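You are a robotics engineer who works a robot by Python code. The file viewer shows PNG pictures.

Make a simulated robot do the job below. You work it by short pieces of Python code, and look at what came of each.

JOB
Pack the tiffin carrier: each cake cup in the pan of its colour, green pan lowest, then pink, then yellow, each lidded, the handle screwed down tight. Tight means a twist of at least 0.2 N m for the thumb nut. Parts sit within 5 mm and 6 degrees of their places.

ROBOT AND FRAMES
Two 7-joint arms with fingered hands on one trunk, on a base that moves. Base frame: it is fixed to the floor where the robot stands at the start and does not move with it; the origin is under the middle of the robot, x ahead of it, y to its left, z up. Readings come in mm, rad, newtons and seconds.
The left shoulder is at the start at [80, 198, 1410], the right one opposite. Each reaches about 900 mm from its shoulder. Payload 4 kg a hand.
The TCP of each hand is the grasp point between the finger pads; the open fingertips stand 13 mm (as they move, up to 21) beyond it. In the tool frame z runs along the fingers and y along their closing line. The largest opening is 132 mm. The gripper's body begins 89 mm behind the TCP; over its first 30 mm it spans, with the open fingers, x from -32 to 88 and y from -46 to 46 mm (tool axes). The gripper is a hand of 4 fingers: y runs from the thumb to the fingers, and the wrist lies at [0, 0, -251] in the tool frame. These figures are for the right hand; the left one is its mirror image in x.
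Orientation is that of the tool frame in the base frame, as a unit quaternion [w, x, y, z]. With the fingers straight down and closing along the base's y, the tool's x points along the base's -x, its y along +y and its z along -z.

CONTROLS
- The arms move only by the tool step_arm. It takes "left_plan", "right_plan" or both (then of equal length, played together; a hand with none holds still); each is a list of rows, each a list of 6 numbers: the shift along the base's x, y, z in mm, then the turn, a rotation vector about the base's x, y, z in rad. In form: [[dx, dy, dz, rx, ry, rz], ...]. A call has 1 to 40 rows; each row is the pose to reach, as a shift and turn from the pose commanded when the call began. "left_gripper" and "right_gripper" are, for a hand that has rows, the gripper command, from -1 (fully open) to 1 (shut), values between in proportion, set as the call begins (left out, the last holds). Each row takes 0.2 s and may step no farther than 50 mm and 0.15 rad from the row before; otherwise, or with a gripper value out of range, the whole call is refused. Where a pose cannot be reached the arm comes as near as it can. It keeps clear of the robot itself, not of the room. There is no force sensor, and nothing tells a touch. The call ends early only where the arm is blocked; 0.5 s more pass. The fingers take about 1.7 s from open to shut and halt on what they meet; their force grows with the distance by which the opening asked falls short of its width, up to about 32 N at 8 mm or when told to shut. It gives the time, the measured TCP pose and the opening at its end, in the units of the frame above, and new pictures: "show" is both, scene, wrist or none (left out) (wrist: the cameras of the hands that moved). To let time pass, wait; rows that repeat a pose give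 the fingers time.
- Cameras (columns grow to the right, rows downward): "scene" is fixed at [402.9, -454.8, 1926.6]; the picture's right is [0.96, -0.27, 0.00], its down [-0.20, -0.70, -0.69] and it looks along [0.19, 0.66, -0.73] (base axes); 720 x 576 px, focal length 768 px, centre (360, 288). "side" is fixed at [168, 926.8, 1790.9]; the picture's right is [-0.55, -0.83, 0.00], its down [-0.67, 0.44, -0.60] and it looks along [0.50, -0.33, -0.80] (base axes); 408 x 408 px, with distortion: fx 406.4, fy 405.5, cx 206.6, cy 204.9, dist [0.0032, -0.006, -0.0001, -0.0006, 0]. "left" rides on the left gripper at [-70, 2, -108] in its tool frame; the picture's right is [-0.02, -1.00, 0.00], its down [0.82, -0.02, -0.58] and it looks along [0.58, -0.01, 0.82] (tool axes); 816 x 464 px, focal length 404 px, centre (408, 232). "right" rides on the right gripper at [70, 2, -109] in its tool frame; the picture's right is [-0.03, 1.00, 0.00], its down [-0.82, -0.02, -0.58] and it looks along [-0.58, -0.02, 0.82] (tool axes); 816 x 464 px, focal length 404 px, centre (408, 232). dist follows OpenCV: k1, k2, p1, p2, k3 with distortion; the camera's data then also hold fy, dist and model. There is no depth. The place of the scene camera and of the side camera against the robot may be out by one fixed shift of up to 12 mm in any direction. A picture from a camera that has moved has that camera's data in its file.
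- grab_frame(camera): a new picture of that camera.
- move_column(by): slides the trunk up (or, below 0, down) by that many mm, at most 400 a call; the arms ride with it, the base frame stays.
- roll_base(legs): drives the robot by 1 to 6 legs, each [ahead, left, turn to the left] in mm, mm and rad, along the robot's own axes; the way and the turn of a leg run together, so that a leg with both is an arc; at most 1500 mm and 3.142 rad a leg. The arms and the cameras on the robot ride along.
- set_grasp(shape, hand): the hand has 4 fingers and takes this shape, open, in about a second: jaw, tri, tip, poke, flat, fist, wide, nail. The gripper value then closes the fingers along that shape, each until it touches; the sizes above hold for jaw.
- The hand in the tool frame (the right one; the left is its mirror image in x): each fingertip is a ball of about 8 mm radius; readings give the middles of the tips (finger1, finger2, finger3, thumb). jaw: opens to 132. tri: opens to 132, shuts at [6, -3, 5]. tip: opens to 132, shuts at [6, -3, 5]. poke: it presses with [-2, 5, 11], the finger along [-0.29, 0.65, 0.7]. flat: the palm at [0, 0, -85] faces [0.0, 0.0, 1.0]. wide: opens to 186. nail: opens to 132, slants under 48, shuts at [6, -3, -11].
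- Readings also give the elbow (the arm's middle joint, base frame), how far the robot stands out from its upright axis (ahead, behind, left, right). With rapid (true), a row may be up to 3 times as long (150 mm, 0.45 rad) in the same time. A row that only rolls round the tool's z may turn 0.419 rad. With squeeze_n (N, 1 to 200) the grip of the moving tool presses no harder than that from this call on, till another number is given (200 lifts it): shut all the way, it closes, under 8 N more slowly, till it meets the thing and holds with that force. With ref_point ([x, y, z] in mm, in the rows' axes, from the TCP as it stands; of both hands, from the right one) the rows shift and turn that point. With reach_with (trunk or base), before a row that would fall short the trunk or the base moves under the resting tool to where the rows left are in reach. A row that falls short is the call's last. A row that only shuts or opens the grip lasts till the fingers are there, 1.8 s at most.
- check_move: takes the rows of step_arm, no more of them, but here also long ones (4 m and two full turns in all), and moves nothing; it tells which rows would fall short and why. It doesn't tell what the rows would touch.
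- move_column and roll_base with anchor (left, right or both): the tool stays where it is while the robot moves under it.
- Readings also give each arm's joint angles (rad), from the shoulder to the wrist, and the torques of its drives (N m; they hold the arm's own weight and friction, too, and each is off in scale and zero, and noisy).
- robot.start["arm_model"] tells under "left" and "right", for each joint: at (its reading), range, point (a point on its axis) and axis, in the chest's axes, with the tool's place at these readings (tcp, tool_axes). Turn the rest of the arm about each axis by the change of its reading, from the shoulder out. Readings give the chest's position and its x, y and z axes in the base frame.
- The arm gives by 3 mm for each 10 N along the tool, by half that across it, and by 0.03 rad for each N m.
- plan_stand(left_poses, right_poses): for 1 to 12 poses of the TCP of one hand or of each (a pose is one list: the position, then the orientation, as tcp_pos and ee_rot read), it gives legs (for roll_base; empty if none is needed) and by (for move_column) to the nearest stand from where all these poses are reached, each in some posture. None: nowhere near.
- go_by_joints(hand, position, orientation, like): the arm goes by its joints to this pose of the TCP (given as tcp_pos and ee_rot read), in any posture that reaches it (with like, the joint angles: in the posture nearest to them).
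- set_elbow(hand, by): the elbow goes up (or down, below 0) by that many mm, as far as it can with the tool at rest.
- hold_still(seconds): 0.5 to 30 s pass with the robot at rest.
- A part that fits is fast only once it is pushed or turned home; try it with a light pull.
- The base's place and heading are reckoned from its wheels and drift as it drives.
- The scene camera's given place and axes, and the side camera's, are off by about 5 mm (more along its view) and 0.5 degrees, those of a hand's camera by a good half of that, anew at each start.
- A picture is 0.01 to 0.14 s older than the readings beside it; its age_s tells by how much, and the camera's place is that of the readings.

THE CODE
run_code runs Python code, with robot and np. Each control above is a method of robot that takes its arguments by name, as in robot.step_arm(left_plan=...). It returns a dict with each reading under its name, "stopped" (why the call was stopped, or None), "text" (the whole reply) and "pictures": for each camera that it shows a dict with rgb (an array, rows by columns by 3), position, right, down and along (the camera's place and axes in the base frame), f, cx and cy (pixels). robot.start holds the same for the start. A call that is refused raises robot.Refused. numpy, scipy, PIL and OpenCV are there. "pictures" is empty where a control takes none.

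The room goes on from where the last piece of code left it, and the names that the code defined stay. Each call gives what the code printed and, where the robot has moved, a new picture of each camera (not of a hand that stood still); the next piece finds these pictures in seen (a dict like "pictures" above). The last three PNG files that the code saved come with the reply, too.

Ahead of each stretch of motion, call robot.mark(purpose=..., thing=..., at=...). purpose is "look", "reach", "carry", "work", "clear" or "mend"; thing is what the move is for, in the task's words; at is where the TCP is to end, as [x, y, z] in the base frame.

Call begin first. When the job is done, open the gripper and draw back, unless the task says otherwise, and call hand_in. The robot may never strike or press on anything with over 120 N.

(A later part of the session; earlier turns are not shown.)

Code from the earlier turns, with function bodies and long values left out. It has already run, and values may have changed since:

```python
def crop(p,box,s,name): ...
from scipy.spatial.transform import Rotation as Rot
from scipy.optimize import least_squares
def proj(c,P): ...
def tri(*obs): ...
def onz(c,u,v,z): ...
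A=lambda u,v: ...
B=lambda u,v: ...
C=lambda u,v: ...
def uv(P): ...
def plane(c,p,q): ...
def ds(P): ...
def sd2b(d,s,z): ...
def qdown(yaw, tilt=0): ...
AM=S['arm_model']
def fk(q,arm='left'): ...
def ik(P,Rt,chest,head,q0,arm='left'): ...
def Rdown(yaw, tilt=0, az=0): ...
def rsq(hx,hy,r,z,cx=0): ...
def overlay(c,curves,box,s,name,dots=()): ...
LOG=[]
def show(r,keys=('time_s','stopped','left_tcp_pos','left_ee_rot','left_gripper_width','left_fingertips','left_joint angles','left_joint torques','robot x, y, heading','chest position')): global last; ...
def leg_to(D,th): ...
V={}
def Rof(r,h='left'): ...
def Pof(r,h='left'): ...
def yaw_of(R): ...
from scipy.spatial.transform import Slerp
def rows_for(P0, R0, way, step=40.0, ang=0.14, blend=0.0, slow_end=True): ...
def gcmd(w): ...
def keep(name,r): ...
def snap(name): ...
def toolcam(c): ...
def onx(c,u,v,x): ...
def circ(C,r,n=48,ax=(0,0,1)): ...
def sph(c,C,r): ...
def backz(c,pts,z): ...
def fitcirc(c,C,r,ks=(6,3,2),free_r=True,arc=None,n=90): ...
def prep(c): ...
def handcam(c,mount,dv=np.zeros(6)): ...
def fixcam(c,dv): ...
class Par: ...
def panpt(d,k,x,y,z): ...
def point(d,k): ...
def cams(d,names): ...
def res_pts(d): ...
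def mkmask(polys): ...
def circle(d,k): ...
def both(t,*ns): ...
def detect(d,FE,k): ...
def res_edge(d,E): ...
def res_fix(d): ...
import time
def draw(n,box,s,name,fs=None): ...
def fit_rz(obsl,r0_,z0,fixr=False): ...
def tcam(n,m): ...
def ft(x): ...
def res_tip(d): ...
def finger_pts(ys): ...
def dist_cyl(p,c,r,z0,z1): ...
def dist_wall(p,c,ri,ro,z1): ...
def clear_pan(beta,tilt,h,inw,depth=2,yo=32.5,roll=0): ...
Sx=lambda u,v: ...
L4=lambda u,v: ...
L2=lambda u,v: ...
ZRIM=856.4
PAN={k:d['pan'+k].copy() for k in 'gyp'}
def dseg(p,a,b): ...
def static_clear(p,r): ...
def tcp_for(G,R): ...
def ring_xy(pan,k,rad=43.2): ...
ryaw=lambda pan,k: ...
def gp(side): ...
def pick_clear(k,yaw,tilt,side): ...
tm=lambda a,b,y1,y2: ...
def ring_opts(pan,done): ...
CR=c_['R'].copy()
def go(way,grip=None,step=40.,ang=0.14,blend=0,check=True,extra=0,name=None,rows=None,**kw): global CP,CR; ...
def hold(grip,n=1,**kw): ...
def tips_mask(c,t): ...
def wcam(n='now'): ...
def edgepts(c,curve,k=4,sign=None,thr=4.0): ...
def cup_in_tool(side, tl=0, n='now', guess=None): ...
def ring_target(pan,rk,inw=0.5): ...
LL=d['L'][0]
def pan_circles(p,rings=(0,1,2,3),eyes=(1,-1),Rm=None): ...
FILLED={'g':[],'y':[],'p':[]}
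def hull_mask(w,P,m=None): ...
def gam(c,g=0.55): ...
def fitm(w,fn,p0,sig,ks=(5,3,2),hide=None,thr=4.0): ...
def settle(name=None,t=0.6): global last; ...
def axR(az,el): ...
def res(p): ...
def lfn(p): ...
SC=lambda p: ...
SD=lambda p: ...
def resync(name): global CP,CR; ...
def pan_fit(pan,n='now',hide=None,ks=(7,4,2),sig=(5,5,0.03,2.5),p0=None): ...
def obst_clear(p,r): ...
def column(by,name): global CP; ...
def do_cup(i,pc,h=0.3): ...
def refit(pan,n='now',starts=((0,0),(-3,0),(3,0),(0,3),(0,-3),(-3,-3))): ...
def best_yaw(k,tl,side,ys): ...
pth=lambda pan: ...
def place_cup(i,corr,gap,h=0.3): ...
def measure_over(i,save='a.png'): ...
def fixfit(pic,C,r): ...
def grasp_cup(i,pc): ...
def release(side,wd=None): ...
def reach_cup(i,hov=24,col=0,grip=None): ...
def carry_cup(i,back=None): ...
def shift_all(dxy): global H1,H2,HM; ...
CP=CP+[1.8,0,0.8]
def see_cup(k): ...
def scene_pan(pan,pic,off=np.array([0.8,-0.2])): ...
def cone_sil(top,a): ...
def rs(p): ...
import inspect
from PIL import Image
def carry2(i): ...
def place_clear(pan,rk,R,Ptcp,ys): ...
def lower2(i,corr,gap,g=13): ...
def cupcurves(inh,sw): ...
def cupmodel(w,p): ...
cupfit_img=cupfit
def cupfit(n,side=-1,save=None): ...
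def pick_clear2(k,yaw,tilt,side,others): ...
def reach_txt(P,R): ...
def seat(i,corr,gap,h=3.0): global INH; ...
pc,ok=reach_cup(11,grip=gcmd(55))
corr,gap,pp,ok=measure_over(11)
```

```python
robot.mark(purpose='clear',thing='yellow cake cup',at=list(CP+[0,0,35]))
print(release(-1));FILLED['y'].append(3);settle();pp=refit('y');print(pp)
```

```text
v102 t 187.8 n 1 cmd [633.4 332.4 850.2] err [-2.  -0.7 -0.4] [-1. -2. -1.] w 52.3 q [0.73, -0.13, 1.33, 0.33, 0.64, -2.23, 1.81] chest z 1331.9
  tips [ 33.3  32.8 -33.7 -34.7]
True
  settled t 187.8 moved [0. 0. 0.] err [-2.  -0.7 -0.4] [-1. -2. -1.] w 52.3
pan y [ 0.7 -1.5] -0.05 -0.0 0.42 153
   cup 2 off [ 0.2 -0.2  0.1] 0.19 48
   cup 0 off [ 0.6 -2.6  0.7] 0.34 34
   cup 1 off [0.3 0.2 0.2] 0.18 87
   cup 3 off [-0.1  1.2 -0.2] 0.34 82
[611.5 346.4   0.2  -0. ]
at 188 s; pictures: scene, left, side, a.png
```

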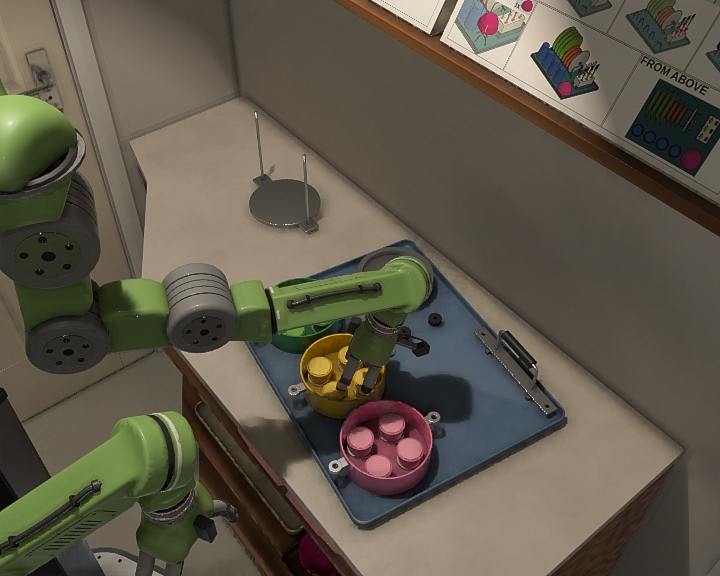

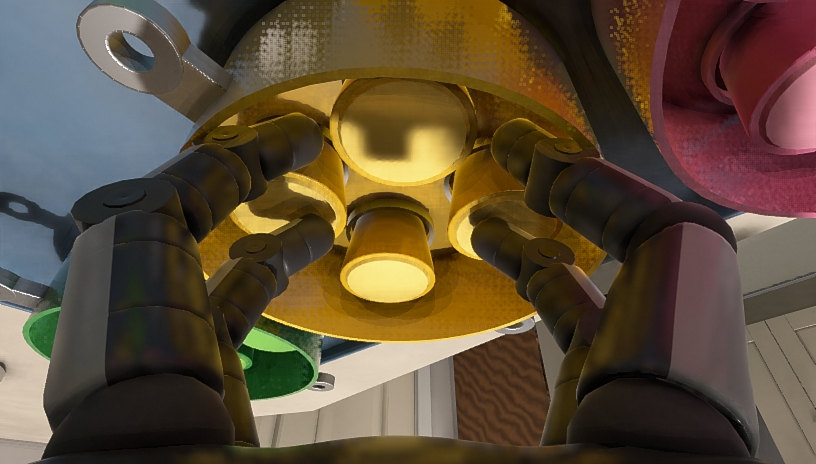

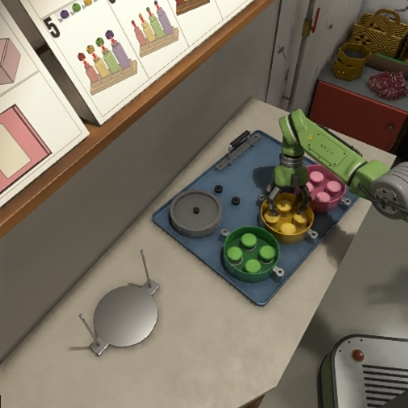

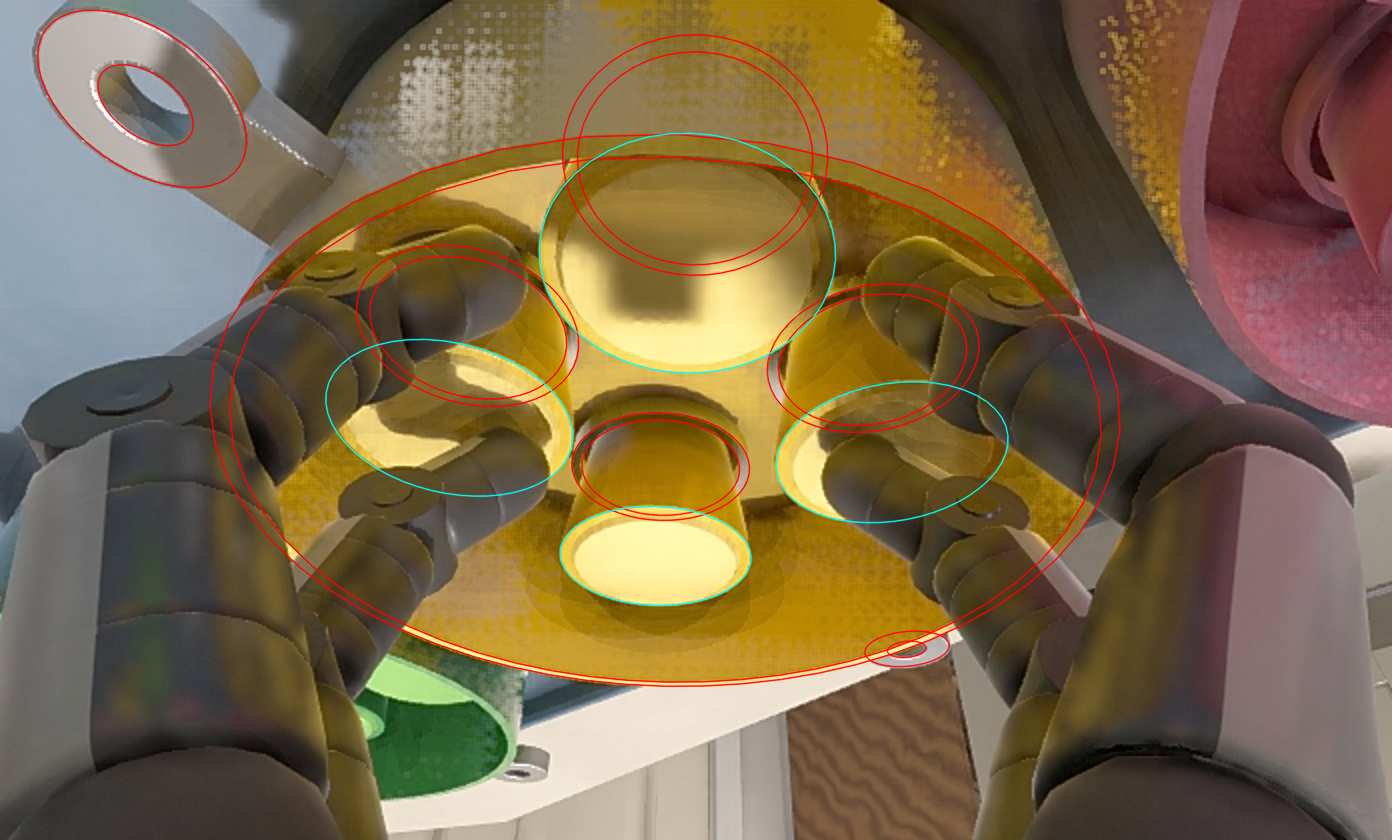

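```python
PAN['y']=0.5*(PAN['y']+pp[:3]);PAN['y'][:2]=pp[:2]*0.7+0.3*PAN['y'][:2]
print(PAN, last['robot x, y, heading'], last['chest position'])
T=[]
for r in LOG:
    if 'left_joint angles' in r:
        q=np.array(r['left_joint angles']);p,R,pts=fk(q);wv=pts[5]-pts[1]
        T.append((np.hypot(*wv[:2]),wv[2],np.linalg.norm(wv),*q,r.get('time_s'),1 if r.get('stopped') else 0))
T=np.array(T);np.set_printoptions(precision=2,suppress=True,linewidth=170)
i=np.argsort(T[:,2]);print(T[i][:22]);print(T[i][22::9]);print(T[i][-3:])
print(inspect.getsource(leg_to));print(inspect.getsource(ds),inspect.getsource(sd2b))
```

```text
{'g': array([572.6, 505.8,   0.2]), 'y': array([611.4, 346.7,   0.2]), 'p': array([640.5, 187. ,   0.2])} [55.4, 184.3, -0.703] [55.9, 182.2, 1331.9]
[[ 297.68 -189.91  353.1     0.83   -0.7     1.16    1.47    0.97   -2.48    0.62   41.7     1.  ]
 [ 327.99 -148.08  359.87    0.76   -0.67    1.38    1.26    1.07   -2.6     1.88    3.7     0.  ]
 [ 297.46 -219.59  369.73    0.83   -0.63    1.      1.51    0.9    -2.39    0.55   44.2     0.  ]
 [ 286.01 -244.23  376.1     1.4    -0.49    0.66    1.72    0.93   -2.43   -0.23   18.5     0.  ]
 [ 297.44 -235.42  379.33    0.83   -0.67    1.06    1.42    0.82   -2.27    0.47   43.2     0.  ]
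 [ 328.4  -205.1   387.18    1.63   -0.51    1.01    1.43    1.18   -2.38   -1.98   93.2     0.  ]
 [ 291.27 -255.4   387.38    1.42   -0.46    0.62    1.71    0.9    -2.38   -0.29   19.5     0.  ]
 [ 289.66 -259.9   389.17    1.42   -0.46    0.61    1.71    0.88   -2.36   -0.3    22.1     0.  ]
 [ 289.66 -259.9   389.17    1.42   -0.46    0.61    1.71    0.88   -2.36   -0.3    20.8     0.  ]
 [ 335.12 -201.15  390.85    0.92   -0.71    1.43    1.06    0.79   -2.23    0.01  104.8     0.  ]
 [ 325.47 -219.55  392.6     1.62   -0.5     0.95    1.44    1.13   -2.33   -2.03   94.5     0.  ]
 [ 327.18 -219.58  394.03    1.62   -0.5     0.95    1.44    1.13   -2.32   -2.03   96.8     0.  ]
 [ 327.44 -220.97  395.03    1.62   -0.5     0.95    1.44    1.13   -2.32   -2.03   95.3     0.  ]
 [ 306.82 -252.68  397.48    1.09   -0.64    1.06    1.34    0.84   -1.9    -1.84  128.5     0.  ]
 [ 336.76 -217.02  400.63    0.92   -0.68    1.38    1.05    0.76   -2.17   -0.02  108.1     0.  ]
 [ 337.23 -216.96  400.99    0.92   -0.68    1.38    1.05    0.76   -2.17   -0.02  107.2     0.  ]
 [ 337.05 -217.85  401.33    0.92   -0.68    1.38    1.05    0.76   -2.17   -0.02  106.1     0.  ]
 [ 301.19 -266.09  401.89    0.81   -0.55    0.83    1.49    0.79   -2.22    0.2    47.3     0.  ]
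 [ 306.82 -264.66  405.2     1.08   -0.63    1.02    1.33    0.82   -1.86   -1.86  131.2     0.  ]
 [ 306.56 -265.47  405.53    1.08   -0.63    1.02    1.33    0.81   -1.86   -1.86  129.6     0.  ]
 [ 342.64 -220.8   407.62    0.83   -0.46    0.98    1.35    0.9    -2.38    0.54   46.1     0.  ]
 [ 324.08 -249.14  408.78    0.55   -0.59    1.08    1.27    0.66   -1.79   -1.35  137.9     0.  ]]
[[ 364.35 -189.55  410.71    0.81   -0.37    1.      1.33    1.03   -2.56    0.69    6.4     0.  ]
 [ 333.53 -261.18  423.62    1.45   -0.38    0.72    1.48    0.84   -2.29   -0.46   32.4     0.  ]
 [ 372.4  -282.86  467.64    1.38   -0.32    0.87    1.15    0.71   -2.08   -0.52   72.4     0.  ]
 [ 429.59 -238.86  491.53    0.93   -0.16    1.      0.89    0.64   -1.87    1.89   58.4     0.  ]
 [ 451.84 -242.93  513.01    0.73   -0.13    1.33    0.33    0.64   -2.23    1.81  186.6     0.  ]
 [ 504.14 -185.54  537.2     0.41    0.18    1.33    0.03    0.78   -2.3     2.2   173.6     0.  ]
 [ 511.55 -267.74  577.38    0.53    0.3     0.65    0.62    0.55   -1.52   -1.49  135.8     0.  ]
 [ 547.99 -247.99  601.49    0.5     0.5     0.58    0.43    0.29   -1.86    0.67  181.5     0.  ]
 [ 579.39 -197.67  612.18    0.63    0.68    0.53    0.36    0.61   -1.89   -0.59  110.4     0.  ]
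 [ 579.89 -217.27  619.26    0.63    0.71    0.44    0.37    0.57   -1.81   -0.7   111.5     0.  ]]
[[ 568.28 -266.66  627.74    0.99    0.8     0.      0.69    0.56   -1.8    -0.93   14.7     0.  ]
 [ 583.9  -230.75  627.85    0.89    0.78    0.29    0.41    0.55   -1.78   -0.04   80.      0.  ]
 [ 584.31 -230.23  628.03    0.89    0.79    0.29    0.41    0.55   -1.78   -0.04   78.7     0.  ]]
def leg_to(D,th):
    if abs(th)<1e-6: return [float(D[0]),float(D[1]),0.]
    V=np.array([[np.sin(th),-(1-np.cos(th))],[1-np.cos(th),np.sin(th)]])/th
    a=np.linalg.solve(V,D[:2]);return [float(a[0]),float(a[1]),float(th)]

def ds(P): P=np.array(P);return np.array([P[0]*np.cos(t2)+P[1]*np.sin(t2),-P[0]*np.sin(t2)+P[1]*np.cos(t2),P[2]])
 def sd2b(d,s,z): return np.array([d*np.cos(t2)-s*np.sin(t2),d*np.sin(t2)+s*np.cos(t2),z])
at 188 s; pictures: none, as the robot has not moved
```

```python
R0=CR.copy();RL=Rdown(100,28,100);PL=np.array([645.,372,985])
robot.mark(purpose='clear',thing='yellow cake cup',at=list(PL))
Rm=Slerp([0,1],Rot.from_matrix([R0,RL]))
go([(CP+[0,0,40],R0),(CP+[2,4,70],Rm(0.2).as_matrix()),(PL,RL)],blend=6,step=42,name='up1')
robot.mark(purpose='reach',thing='green pan',at=[573.,506.,850.])
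r=robot.set_grasp(shape='wide',hand='left');show(r,('stopped','left_gripper_width','left_fingertips'))
column(1380-last['chest position'][2],'col2')
sc0=robot.grab_frame(camera='scene')['pictures']['scene']
hd=last['robot x, y, heading'][2];ch=np.array(last['chest position'][:2]);Rz=np.array([[np.cos(hd),-np.sin(hd)],[np.sin(hd),np.cos(hd)]])
S0=ch+Rz@[78.5,196.3];D=Rz.T@(np.array([252,466])-S0);print(S0,D)
r=robot.roll_base(legs=[[float(D[0]),float(D[1]),0.]]);show(r,('stopped','robot x, y, heading','chest position'));time.sleep(0.8);resync('look1')
```

```text
up1 t 190.2 n 9 cmd [645. 372. 985.] err [-2.4 -0.3  0.5] [ 2. -1.  2.] w 50.4 q [0.64, -0.32, 1.54, 0.64, 0.5, -2.54, 1.08] chest z 1331.7
stopped None
left_gripper_width 173.4
left_fingertips [[-18.4, 101.2, -12.5], [17.3, 100.7, -11.5], [18.5, -100.8, -11.9], [-17.9, -100.3, -11.9]]
col2 [ 644.03  371.07 1032.68] 100.1 [0.64, -0.3, 1.52, 0.67, 0.52, -2.57, 1.1] [55.5, 183.0, 1380.3] [362.2, 272.3, 1195.5]
  column 48.299999999999955 moved [ 1.46 -0.62 47.18]
[242.3  282.01] [-111.55  146.64]
stopped None
robot x, y, heading [63.1, 367.0, -0.707]
chest position [62.3, 371.9, 1379.9]
look1 [ 650.1   558.05 1033.5 ] 100.1 [0.64, -0.3, 1.52, 0.67, 0.52, -2.57, 1.1] [62.3, 371.9, 1379.9] [367.1, 460.7, 1196.3]
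at 195 s; pictures: scene, right, left, side
```

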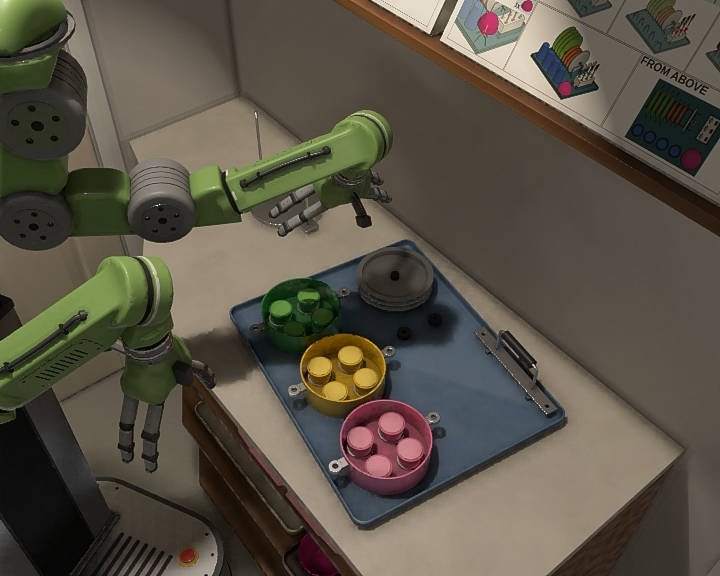

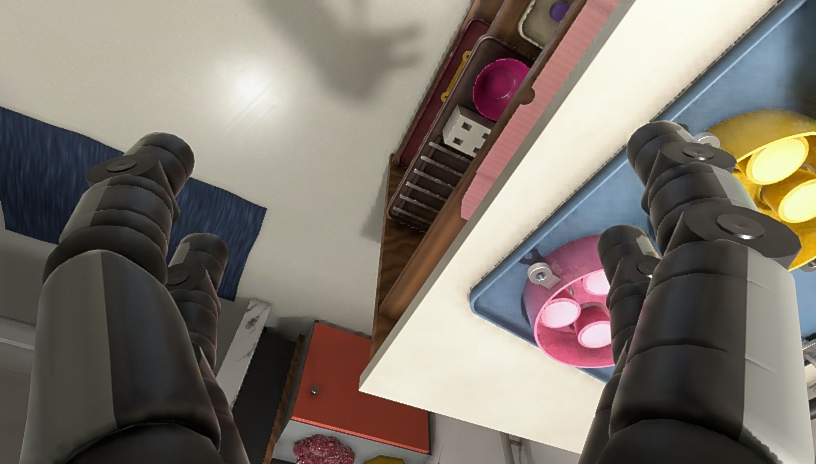

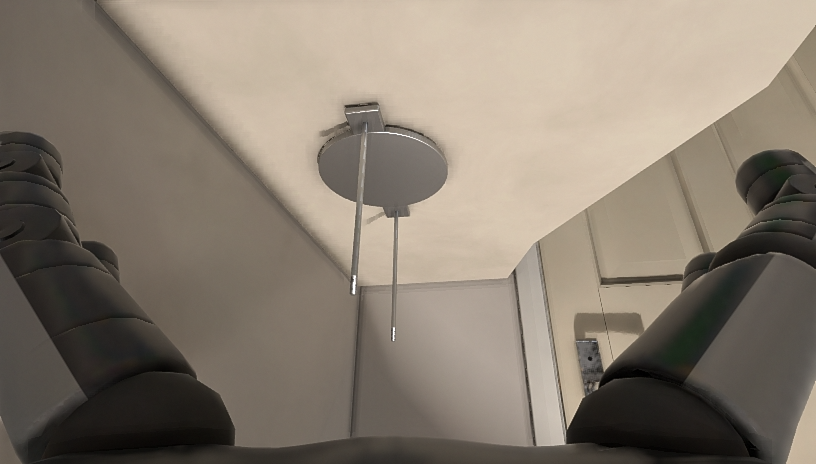

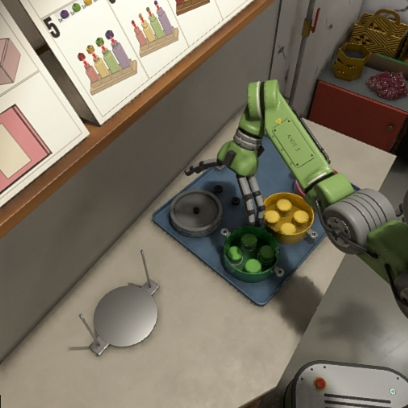

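```python
time.sleep(1.0);resync('look1b');print(V['look1b']['P0']-V['look1']['P0'],V['now']['tips'])
w=wcam();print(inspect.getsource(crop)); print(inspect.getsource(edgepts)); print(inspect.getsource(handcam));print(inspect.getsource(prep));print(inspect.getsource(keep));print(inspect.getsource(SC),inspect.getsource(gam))
Image.fromarray(w['rgb']).crop((300,85,470,355)).resize((170*5,270*5),Image.BICUBIC).save('a.png')
Image.fromarray(w['rgb']).crop((340,255,410,350)).resize((70*12,95*12),Image.BICUBIC).save('b.png')
```

```text
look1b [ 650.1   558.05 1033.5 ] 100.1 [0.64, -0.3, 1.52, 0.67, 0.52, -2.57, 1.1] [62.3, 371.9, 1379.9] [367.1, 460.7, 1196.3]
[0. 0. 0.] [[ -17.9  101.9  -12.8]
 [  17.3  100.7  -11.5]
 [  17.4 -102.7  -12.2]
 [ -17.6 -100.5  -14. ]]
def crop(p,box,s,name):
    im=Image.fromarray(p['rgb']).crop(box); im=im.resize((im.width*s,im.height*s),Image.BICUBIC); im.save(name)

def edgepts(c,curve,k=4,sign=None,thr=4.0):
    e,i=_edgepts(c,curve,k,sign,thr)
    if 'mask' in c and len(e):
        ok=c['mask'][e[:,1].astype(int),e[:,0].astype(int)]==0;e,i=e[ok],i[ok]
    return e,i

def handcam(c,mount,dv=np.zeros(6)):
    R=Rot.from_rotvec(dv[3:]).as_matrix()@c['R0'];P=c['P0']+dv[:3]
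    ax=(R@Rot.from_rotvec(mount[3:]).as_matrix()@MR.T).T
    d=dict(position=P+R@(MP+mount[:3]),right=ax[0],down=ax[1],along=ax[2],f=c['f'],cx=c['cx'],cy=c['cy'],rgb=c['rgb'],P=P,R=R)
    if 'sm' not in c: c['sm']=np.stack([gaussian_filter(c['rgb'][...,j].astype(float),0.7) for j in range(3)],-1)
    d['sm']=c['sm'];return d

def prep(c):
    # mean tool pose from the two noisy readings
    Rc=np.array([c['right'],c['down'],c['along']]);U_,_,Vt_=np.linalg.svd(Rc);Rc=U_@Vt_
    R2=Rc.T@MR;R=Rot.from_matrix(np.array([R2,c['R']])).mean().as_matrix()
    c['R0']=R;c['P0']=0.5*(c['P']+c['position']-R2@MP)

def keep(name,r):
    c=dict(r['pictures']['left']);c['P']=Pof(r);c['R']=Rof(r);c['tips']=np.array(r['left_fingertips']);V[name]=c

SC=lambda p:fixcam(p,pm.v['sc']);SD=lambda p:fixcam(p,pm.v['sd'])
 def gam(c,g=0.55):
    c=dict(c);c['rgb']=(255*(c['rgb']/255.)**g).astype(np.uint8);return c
at 195 s; pictures: a.png, b.png
```

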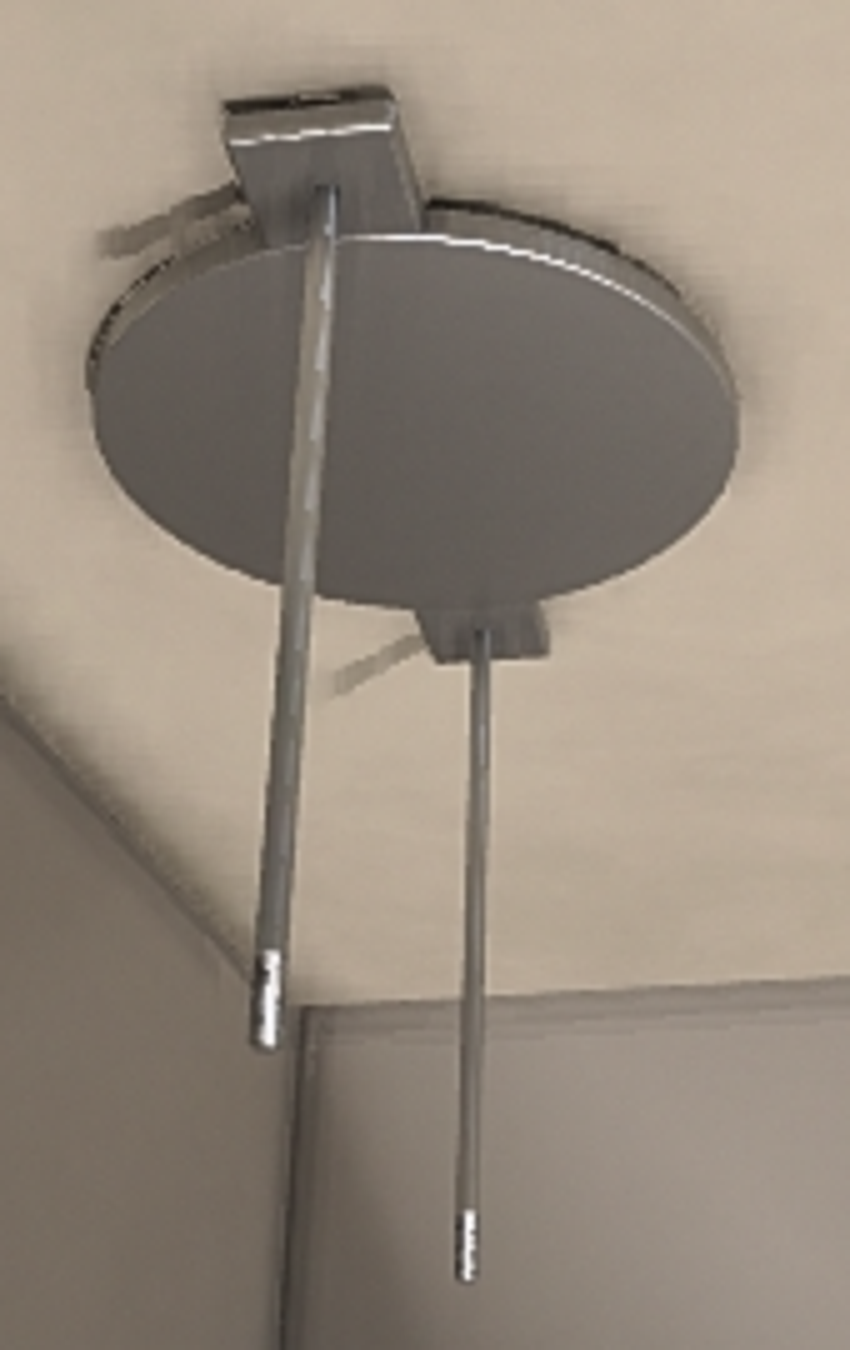

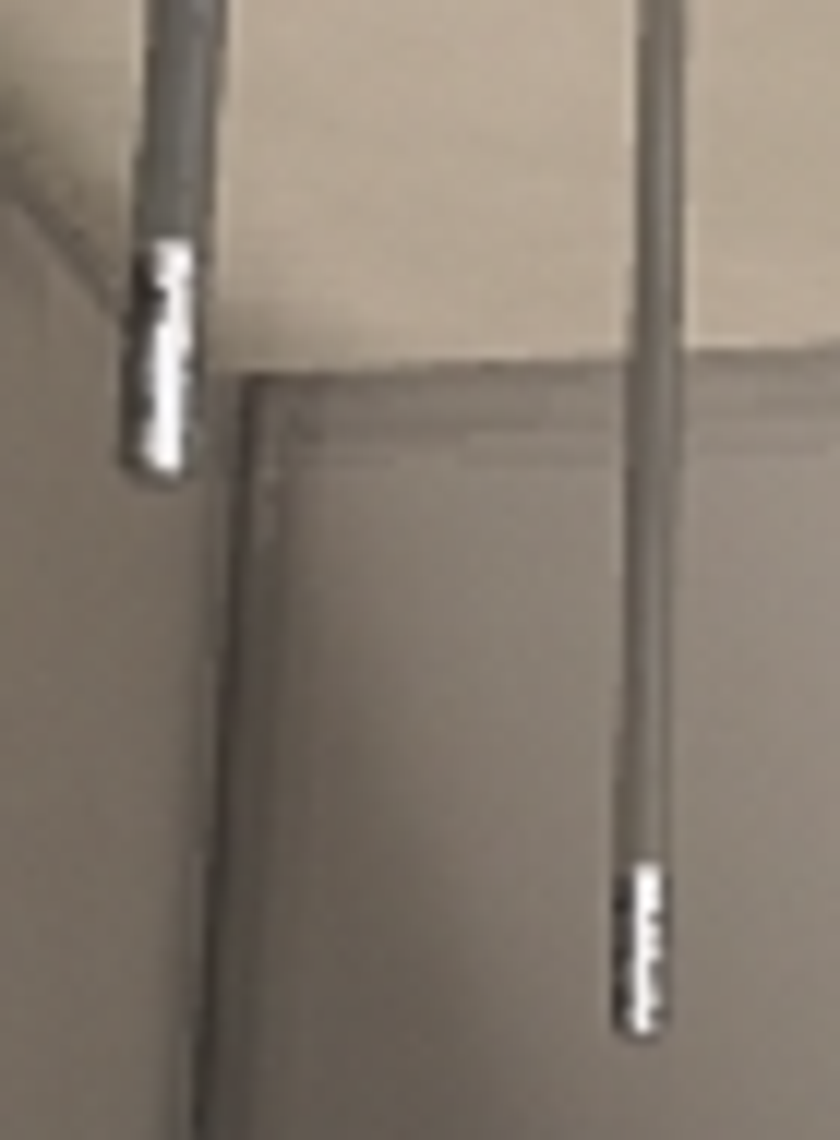

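```python
def sil(w,A,B,r,n=40):
    P=A+np.linspace(0,1,n)[:,None]*(B-A);ax=(B-A)/np.linalg.norm(B-A);v=P-w['position'];s_=np.cross(v,ax);s_/=np.linalg.norm(s_,axis=1)[:,None]
    return [P+r*s_,P-r*s_]
def fitc(w,curves,p0,sig,ks=(5,3,2),hide=None,thr=3.0,extra=None,wts=None):
    # curves(p): list of 3D polylines
    p=np.array(p0,float);p0=p.copy();sig=np.array(sig,float)
    for k_ in ks:
        D=[]
        for cv_ in curves(p):
            ok=(cv_-w['position'])@w['along']>15
            e,i=edgepts(w,cv_,k_,thr=thr)
            if len(e):
                g=ok[i]
                if hide is not None: g&=hide[e[:,1].astype(int),e[:,0].astype(int)]==0
                e,i=e[g],i[g]
            q=proj(w,cv_);tg=np.gradient(q,axis=0);nr=np.c_[tg[:,1],-tg[:,0]];nr/=np.linalg.norm(nr,axis=1)[:,None]
            D.append((e,i,nr))
        def res(p): return np.concatenate([((proj(w,cv_[i])-e)*nr[i]).sum(1) for cv_,(e,i,nr) in zip(curves(p),D) if len(e)])
        def f(p):
            r=res(p);return np.r_[np.sign(r)*np.sqrt(np.log1p((r/0.5)**2)),(p-p0)/sig,extra(p) if extra else []]
        s=least_squares(f,p);p=s.x
    r=res(p);return p,round(float(np.median(abs(r))),2),int((abs(r)<0.7).sum()),[len(x[0]) for x in D]
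def rods(p,L=None):
    u=np.array([np.cos(p[2]),np.sin(p[2])])*(L or LL);return p[:2]+u,p[:2]-u   # A, B
def pxy(x,y,box,s): return np.array([box[0]+x/s,box[1]+y/s])
bx=(300,85);b2=(340,255)
pts={'Bt':pxy(160,482,b2,12),'At':pxy(642,1037,b2,12),'Bs':pxy(172,240,b2,12),'As':pxy(645,865,b2,12),'Bf':pxy(328,190,bx,5),'Af':pxy(481,632,bx,5)}
def pe(p):
    A,B=rods(p);vA=(w['position'][:2]-A);vA/=np.linalg.norm(vA);vB=(w['position'][:2]-B);vB/=np.linalg.norm(vB)
    X=np.array([np.r_[B-2*vB,p[5]],np.r_[A-2*vA,p[5]],np.r_[B+3*vB,p[7]],np.r_[A+3*vA,p[7]],np.r_[B+2*vB,p[3]],np.r_[A+2*vA,p[3]]])
    return ((proj(w,X)-np.array(list(pts.values())))/np.array([0.3,0.3,0.3,0.3,0.6,0.6])[:,None]).ravel()
p0=np.array([617,865,np.radians(110.3),812,76,997,3,980])
p1=least_squares(lambda p:np.r_[pe(p),p[4]-76,p[6]-3],p0).x;print(p1,np.degrees(p1[2]),pe(p1))
def cc(p):
    A,B=rods(p);o=[circ(np.r_[p[:2],p[3]],p[4],160)]
    o+=sil(w,np.r_[B,p[3]+75],np.r_[B,p[7]-3],p[6])+sil(w,np.r_[A,p[3]+15],np.r_[A,p[7]-3],p[6]);return o
pc_,r_,n_,ns=fitc(w,cc,p1,[5,5,.05,5,5,5,1,5],ks=(4,2,2),extra=pe);print(pc_,np.degrees(pc_[2]),r_,n_,ns,pe(pc_),rods(pc_))
overlay(w,[(c_,(255,0,0)) for c_ in cc(pc_)],(300,85,470,355),5,'a.png')
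```

```text
[620.92 863.48   1.92 813.11  76.   996.66   3.   980.36] 109.7397449041067 [-0.69  0.5  -0.25 -0.78  0.82 -0.21  0.03  0.38 -0.28 -0.28  0.52  0.33]
[621.04 863.54   1.92 811.73  79.83 996.65   2.87 980.34] 109.75138398192979 0.16 283 [146, 40, 40, 40, 40] [-1.29  0.47 -0.56 -0.81  0.24 -0.24 -0.27  0.35 -0.39 -1.95  0.42 -1.03] (array([589.3 , 951.93]), array([652.78, 775.14]))
at 195 s; pictures: a.png
```

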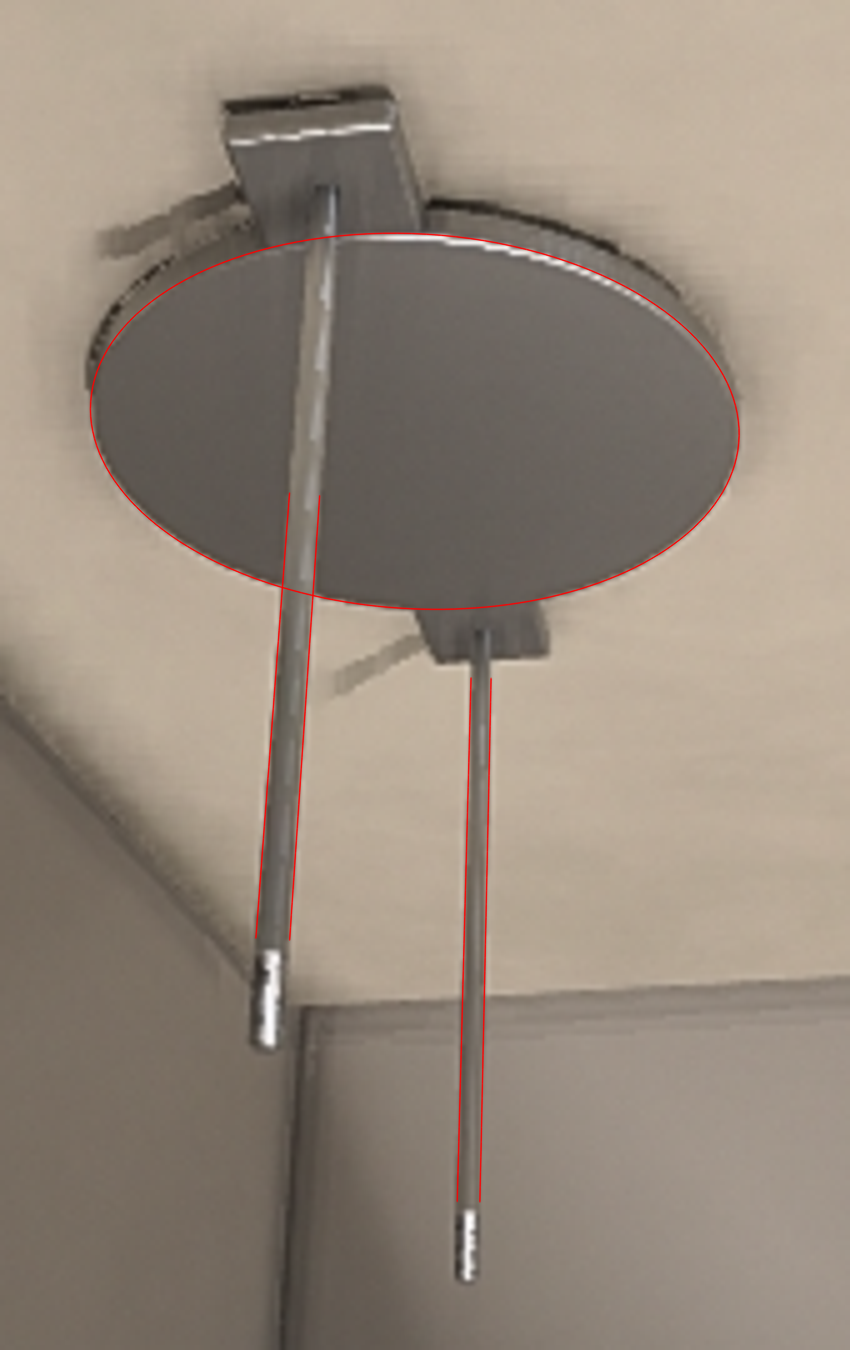

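```python
CAR=pc_.copy()
def gw(wd): return float(np.clip(1-2*wd/186.,-1,1))
ya=np.degrees(PAN['g'][2])+122;Rp=Rdown(ya);print(ya)
robot.mark(purpose='reach',thing='green pan',at=[float(PAN['g'][0]),float(PAN['g'][1]),848.])
go([(np.r_[PAN['g'][:2]+[8,6],925],Rp),(np.r_[PAN['g'][:2],885],Rp)],blend=10,step=42,grip=gw(166),name='g_hov');settle();print(V['now']['tips'])
```

```text
135.46847308785416
g_hov t 196.4 n 8 cmd [572.6 505.8 885. ] err [13.9  9.3 51.8] [ 51.  27. -58.] w 166.7 q [0.8, -0.72, 1.55, 0.97, 0.78, -2.3, 1.46] chest z 1366.5
Traceback (most recent call last):
  File "code99", line 5, in <module>
    go([(np.r_[PAN['g'][:2]+[8,6],925],Rp),(np.r_[PAN['g'][:2],885],Rp)],blend=10,step=42,grip=gw(166),name='g_hov');settle();print(V['now']['tips'])
    ~~^^^^^^^^^^^^^^^^^^^^^^^^^^^^^^^^^^^^^^^^^^^^^^^^^^^^^^^^^^^^^^^^^^^^^^^^^^^^^^^^^^^^^^^^^^^^^^^^^^^^^^^^^^^^^^
  File "code27", line 19, in go
    if r['stopped']: raise RuntimeError('STOPPED '+str(r['stopped'])+r['text'])
                     ^^^^^^^^^^^^^^^^^^^^^^^^^^^^^^^^^^^^^^^^^^^^^^^^^^^^^^^^^^
RuntimeError: STOPPED stopped in row 8 (left hand): the arm was blocked (arm near the robot's body); the commanded pose is now the measured onetime_s: 196.4
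left_tcp_pos: [586.3, 515.0, 937.7]
left_ee_rot: [-0.022, 0.406, 0.914, 0.019]
left_gripper_width: 166.7
left_shape: wide
left_fingertips: [[-18.6, 91.9, -6.8], [17.4, 91.2, -6.1], [17.9, -90.9, -6.5], [-17.1, -90.8, -5.8]]
left_joint angles: [0.799, -0.716, 1.546, 0.974, 0.785, -2.299, 1.464]
left_joint torques: [-0.22, 4.06, 13.59, 7.75, 0.07, -0.16, 0.02]
left_elbow: [286.2, 473.9, 1152.6]
right_tcp_pos: [325.9, 193.2, 1034.5]
right_ee_rot: [-0.001, 0.344, 0.939, -0.001]
right_gripper_width: 131.8
right_shape: jaw
right_fingertips: [[18.3, 74.4, 5.3], [-17.3, 74.0, 4.8], [-18.5, -74.0, 5.4], [18.5, -74.0, 4.8]]
right_joint angles: [-0.78, -0.735, 1.681, 1.117, 1.829, 2.878, 1.04]
right_joint torques: [-0.8, 6.23, 13.59, 4.92, -0.05, -0.03, 0.03]
right_elbow: [39.9, 169.7, 1175.4]
left joints allow a turn about the tool's z of: [4.887, 0.0]
trunk travel left (down, up): [-780.0, 60.0]
robot x, y, heading: [63.0, 366.9, -0.707]
stands out: [410.0, 275.0, 554.0, 361.0]
chest position: [63.0, 369.6, 1366.5]
chest axes: [[0.7638, -0.6454, -0.0014], [0.6454, 0.7638, -0.0011], [0.0018, 0.0, 1.0]]
stopped in row 8 (left hand): the arm was blocked (arm near the robot's body); the commanded pose is now the measured one
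at 196 s; pictures: scene, left, side
```

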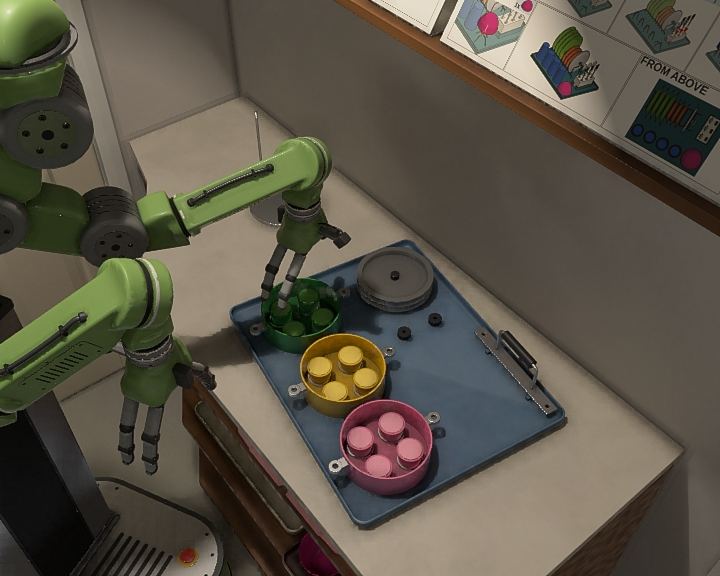

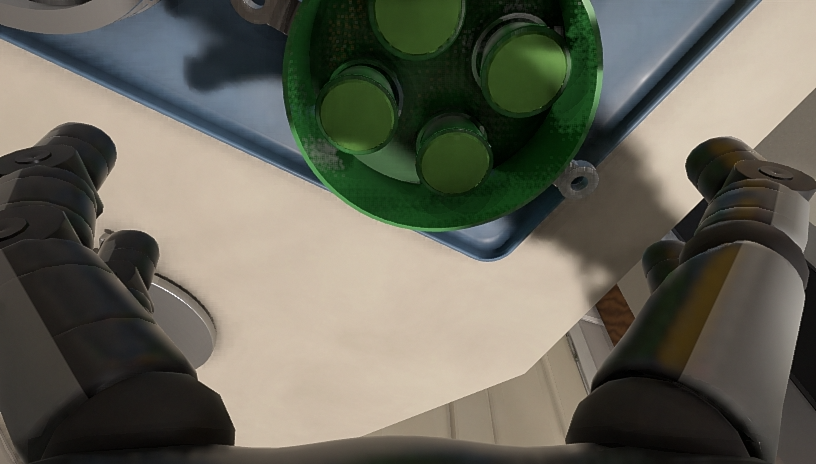

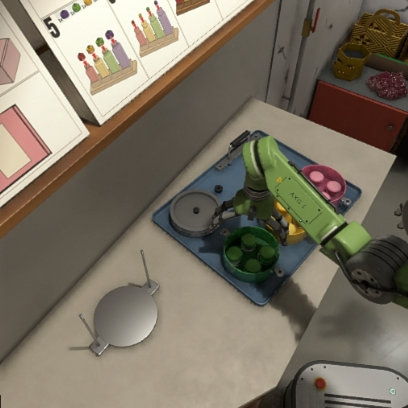

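```python
resync('blk')
c=robot.check_move(left_plan=[[0.,0,-20,0,0,0]]);print(c)
q=V['now']['q'];hd=last['robot x, y, heading'][2];ch=np.array(last['chest position'])
def ik2(P,Rt,q0,j2,ch=None,hd=None):
    ch=np.array(last['chest position']) if ch is None else ch;hd=last['robot x, y, heading'][2] if hd is None else hd
    Rc=Rot.from_euler('z',hd).as_matrix();Pc=Rc.T@(np.array(P)-ch);Rr=Rc.T@Rt;rg=np.array(AM['left']['range'])
    def f(q):
        p,R,_=fk(q);return np.r_[p-Pc,200*Rot.from_matrix(R@Rr.T).as_rotvec(),100*(q[1]-j2),0.1*(q-q0)]
    r=least_squares(f,np.clip(q0,rg[:,0]+1e-3,rg[:,1]-1e-3),bounds=(rg[:,0],rg[:,1]));return r.x,np.linalg.norm(r.fun[:6]),fk(r.x)[2][3][2]+ch[2]
for j2 in(-0.72,-0.6,-0.5,-0.45,-0.4,-0.35): print(j2,*ik2(CP,CR,q,j2))
for z in(885,845):
    for j2 in(-0.6,-0.5,-0.4): print(z,j2,*ik2(np.r_[PAN['g'][:2],z],Rp,q,j2))
```

```text
blk [586.48 515.08 936.82] 132.2 [0.8, -0.72, 1.55, 0.97, 0.78, -2.3, 1.46] [63.0, 369.6, 1366.5] [286.2, 473.9, 1152.6]
{'stopped': None, 'text': 'every row is in reach\nleft fingertips at the last pose, as now bent (base frame): [[666.0, 563.0, 924.0], [642.0, 590.0, 926.0], [507.0, 468.0, 923.0], [531.0, 441.0, 921.0]]', 'every row is in reach': '', 'left fingertips at the last pose, as now bent (base frame)': [[666.0, 563.0, 924.0], [642.0, 590.0, 926.0], [507.0, 468.0, 923.0], [531.0, 441.0, 921.0]], 'pictures': {}}
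-0.72 [ 0.81 -0.72  1.56  0.95  0.77 -2.28  1.45] 9.966743749767574e-06 1155.5247432434298
-0.6 [ 0.81 -0.6   1.32  1.17  0.9  -2.46  1.57] 7.88620637468524e-05 1125.8515643570736
-0.5 [ 0.81 -0.5   1.13  1.33  1.02 -2.61  1.69] 0.0001287163878569485 1105.5110620555392
-0.45 [ 0.81 -0.45  1.04  1.4   1.08 -2.69  1.75] 0.00015658299511912133 1096.4783298988757
-0.4 [ 0.81 -0.4   0.95  1.47  1.16 -2.78  1.83] 0.00019803439125045422 1088.1234436301556
-0.35 [ 0.81 -0.35  0.87  1.53  1.24 -2.86  1.9 ] 0.36567434833385165 1081.0349365394575
885 -0.6 [ 0.82 -0.6   1.11  1.29  0.82 -2.27  1.5 ] 9.864453480545404e-05 1099.769857210955
885 -0.5 [ 0.82 -0.5   0.93  1.44  0.9  -2.38  1.57] 0.0001274224243775683 1081.5999666485782
885 -0.4 [ 0.82 -0.4   0.74  1.57  0.97 -2.48  1.64] 0.00014855973227638868 1066.2153611567612
845 -0.6 [ 0.82 -0.6   1.1   1.19  0.7  -2.08  1.38] 9.028559191132785e-05 1097.8667297855568
845 -0.5 [ 0.82 -0.5   0.9   1.35  0.76 -2.17  1.44] 0.0001269230453309349 1078.4418161773579
845 -0.4 [ 0.82 -0.4   0.7   1.5   0.81 -2.26  1.49] 0.0001531266007167817 1062.525563003408
at 196 s; pictures: scene, side
```

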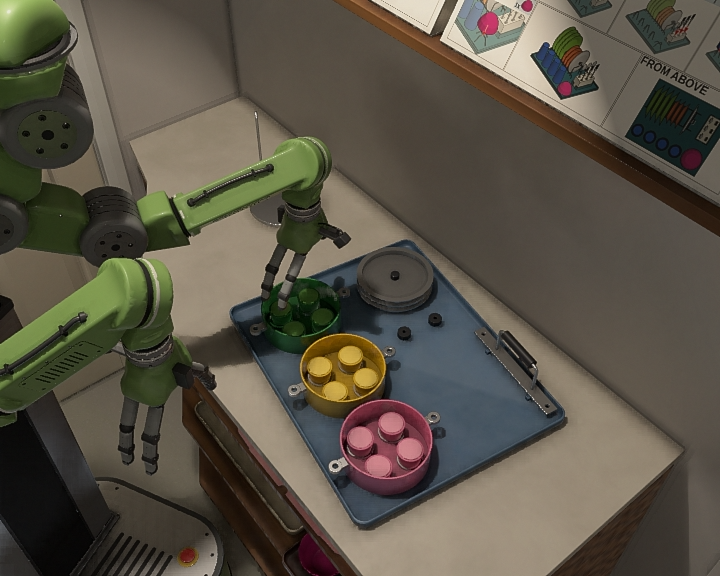

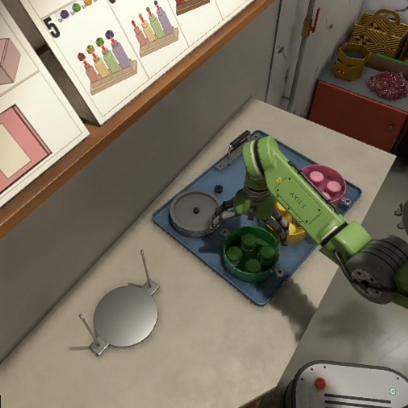

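```python
robot.mark(purpose='mend',thing='green pan',at=list(CP))
r=robot.set_elbow(hand='left',by=-55);show(r,('stopped','left_joint angles','left_elbow'));time.sleep(0.5);resync('elb')
def refit2(pan,n='now',starts=((0,0),(-3,0),(3,0),(0,3),(0,-3)),save='a.png'):
    w=gam(wcam(n),0.7);w.pop('sm')
    o=[fitm(w,lambda p:pan_circles(p,()),np.r_[PAN[pan][:2]+s_,PAN[pan][2],0],[4,4,0.04,1.5],ks=(7,4,2),thr=3) for s_ in starts]
    pp,rp,npn=max(o,key=lambda x:x[2]);print('pan',pan,pp[:2],pp[:2]-PAN[pan][:2],round(np.degrees(pp[2]),2),round(pp[3],1),rp,npn)
    if save: overlay(w,[(circ(c_[0],c_[1]),(255,0,0)) for c_ in pan_circles(pp,())],(0,0,816,464),2,save)
    return pp
pp=refit2('g','blk',save=None);pp=refit2('g')
```

```text
stopped None
left_joint angles [0.799, -0.504, 1.14, 1.328, 1.016, -2.611, 1.686]
left_elbow [294.8, 471.6, 1106.1]
elb [586.25 515.26 938.18] 132.1 [0.8, -0.5, 1.14, 1.33, 1.02, -2.61, 1.69] [62.6, 369.8, 1366.5] [294.8, 471.6, 1106.1]
pan g [574.29 505.7 ] [ 1.71 -0.13] 13.88 -0.8 0.23 240
pan g [574.23 505.33] [ 1.66 -0.5 ] 13.93 0.4 0.2 236
at 197 s; pictures: scene, side, a.png
```

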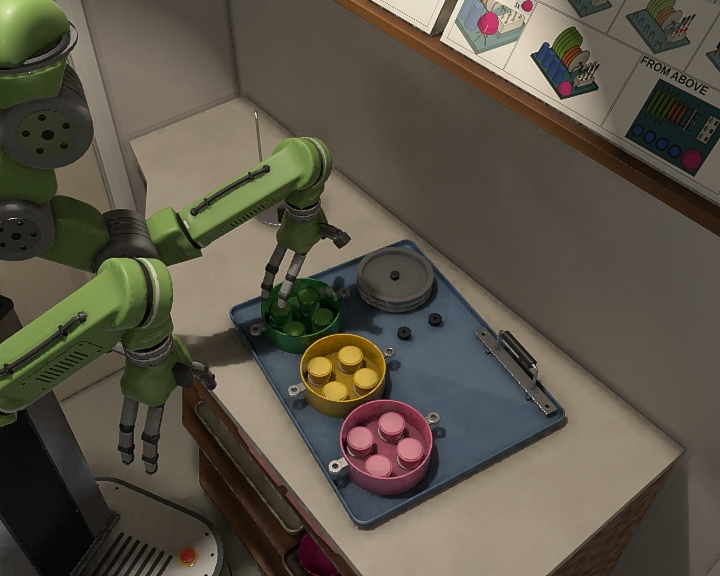

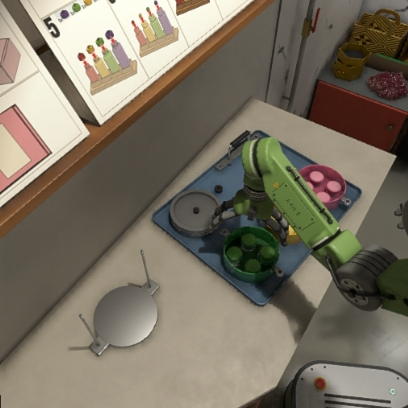

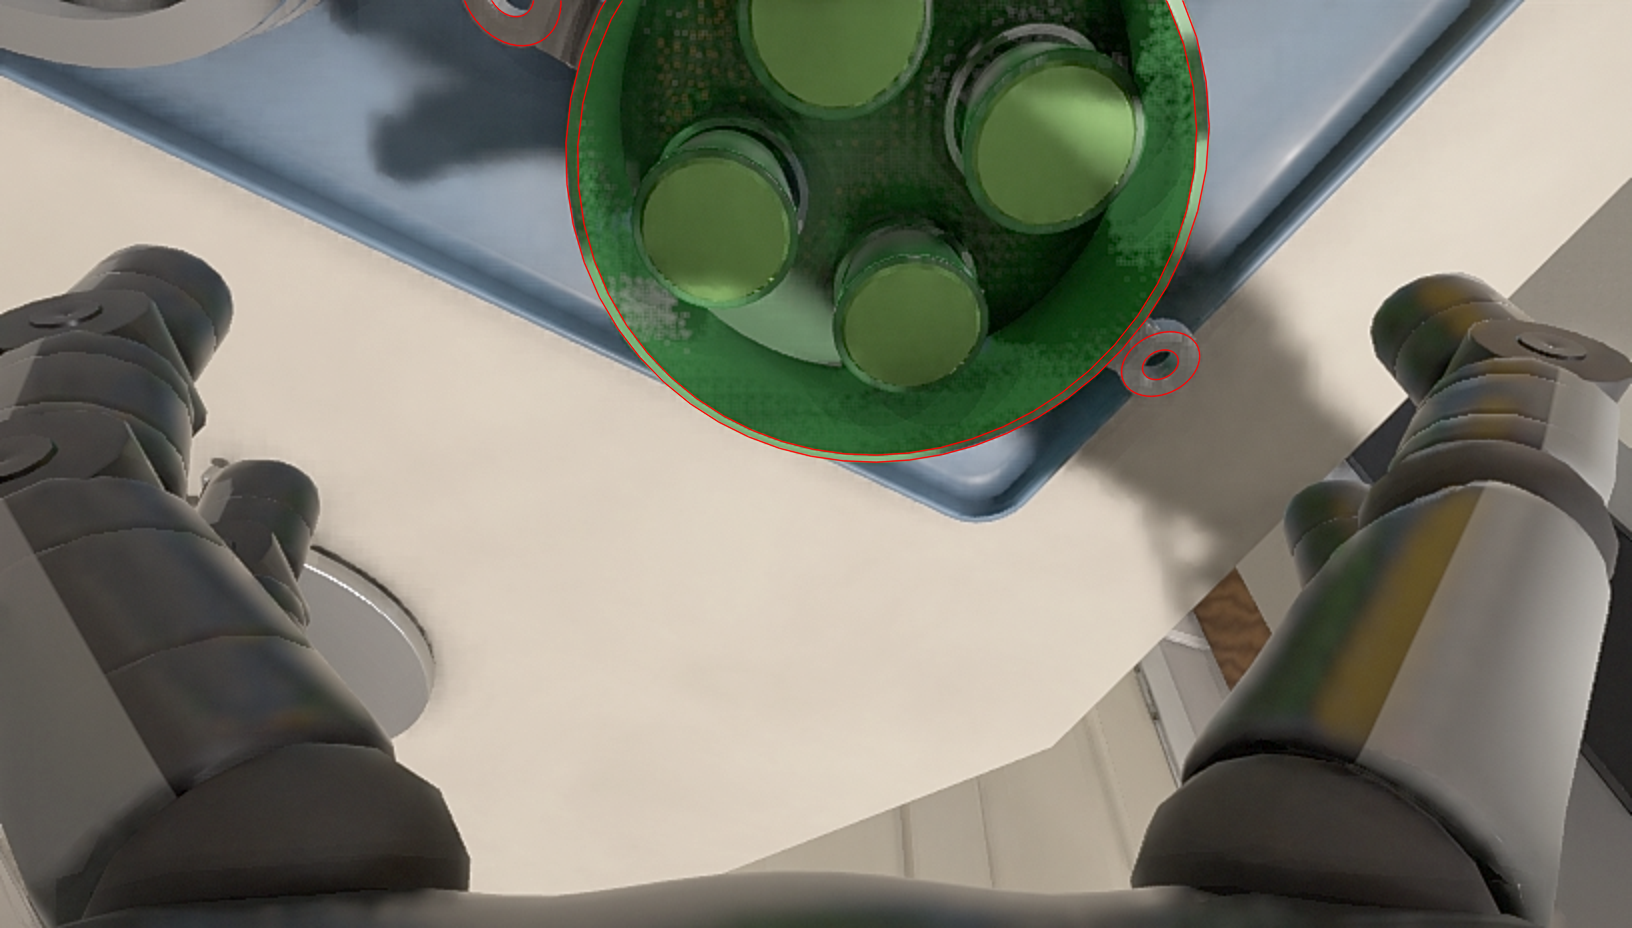

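```python
PAN['g']=np.array([574.2,505.5,np.radians(13.9)]);ya=13.9+122;Rp=Rdown(ya)
robot.mark(purpose='reach',thing='green pan',at=[574.2,505.5,849.])
go([(np.r_[PAN['g'][:2]+[1,1],893],Rp),(np.r_[PAN['g'][:2],880],Rp),(np.r_[PAN['g'][:2],849],Rp)],blend=5,step=24,name='g_at');settle();print(V['now']['tips'])
pp=refit2('g');w=wcam();print('pan in hand',w['R'].T@(np.r_[pp[:2],ZRIM+pp[3]]-w['P']))
```

```text
g_at t 198.9 n 5 cmd [574.2 505.5 849. ] err [-0.5 -0.3 -2.9] [-3.  1.  1.] w 166.7 q [0.81, -0.47, 0.84, 1.4, 0.78, -2.21, 1.47] chest z 1366.5
  settled t 198.9 moved [0. 0. 0.] err [-0.5 -0.3 -2.9] [-3.  1.  1.] w 166.7
[[-18.6  91.9  -6.8]
 [ 17.4  91.2  -6.1]
 [ 17.9 -90.9  -6.5]
 [-17.1 -90.8  -5.8]]
pan g [574.67 505.85] [0.47 0.35] 14.18 -0.7 0.27 173
pan in hand [-0.25  1.12 -9.54]
at 199 s; pictures: scene, left, side, a.png
```

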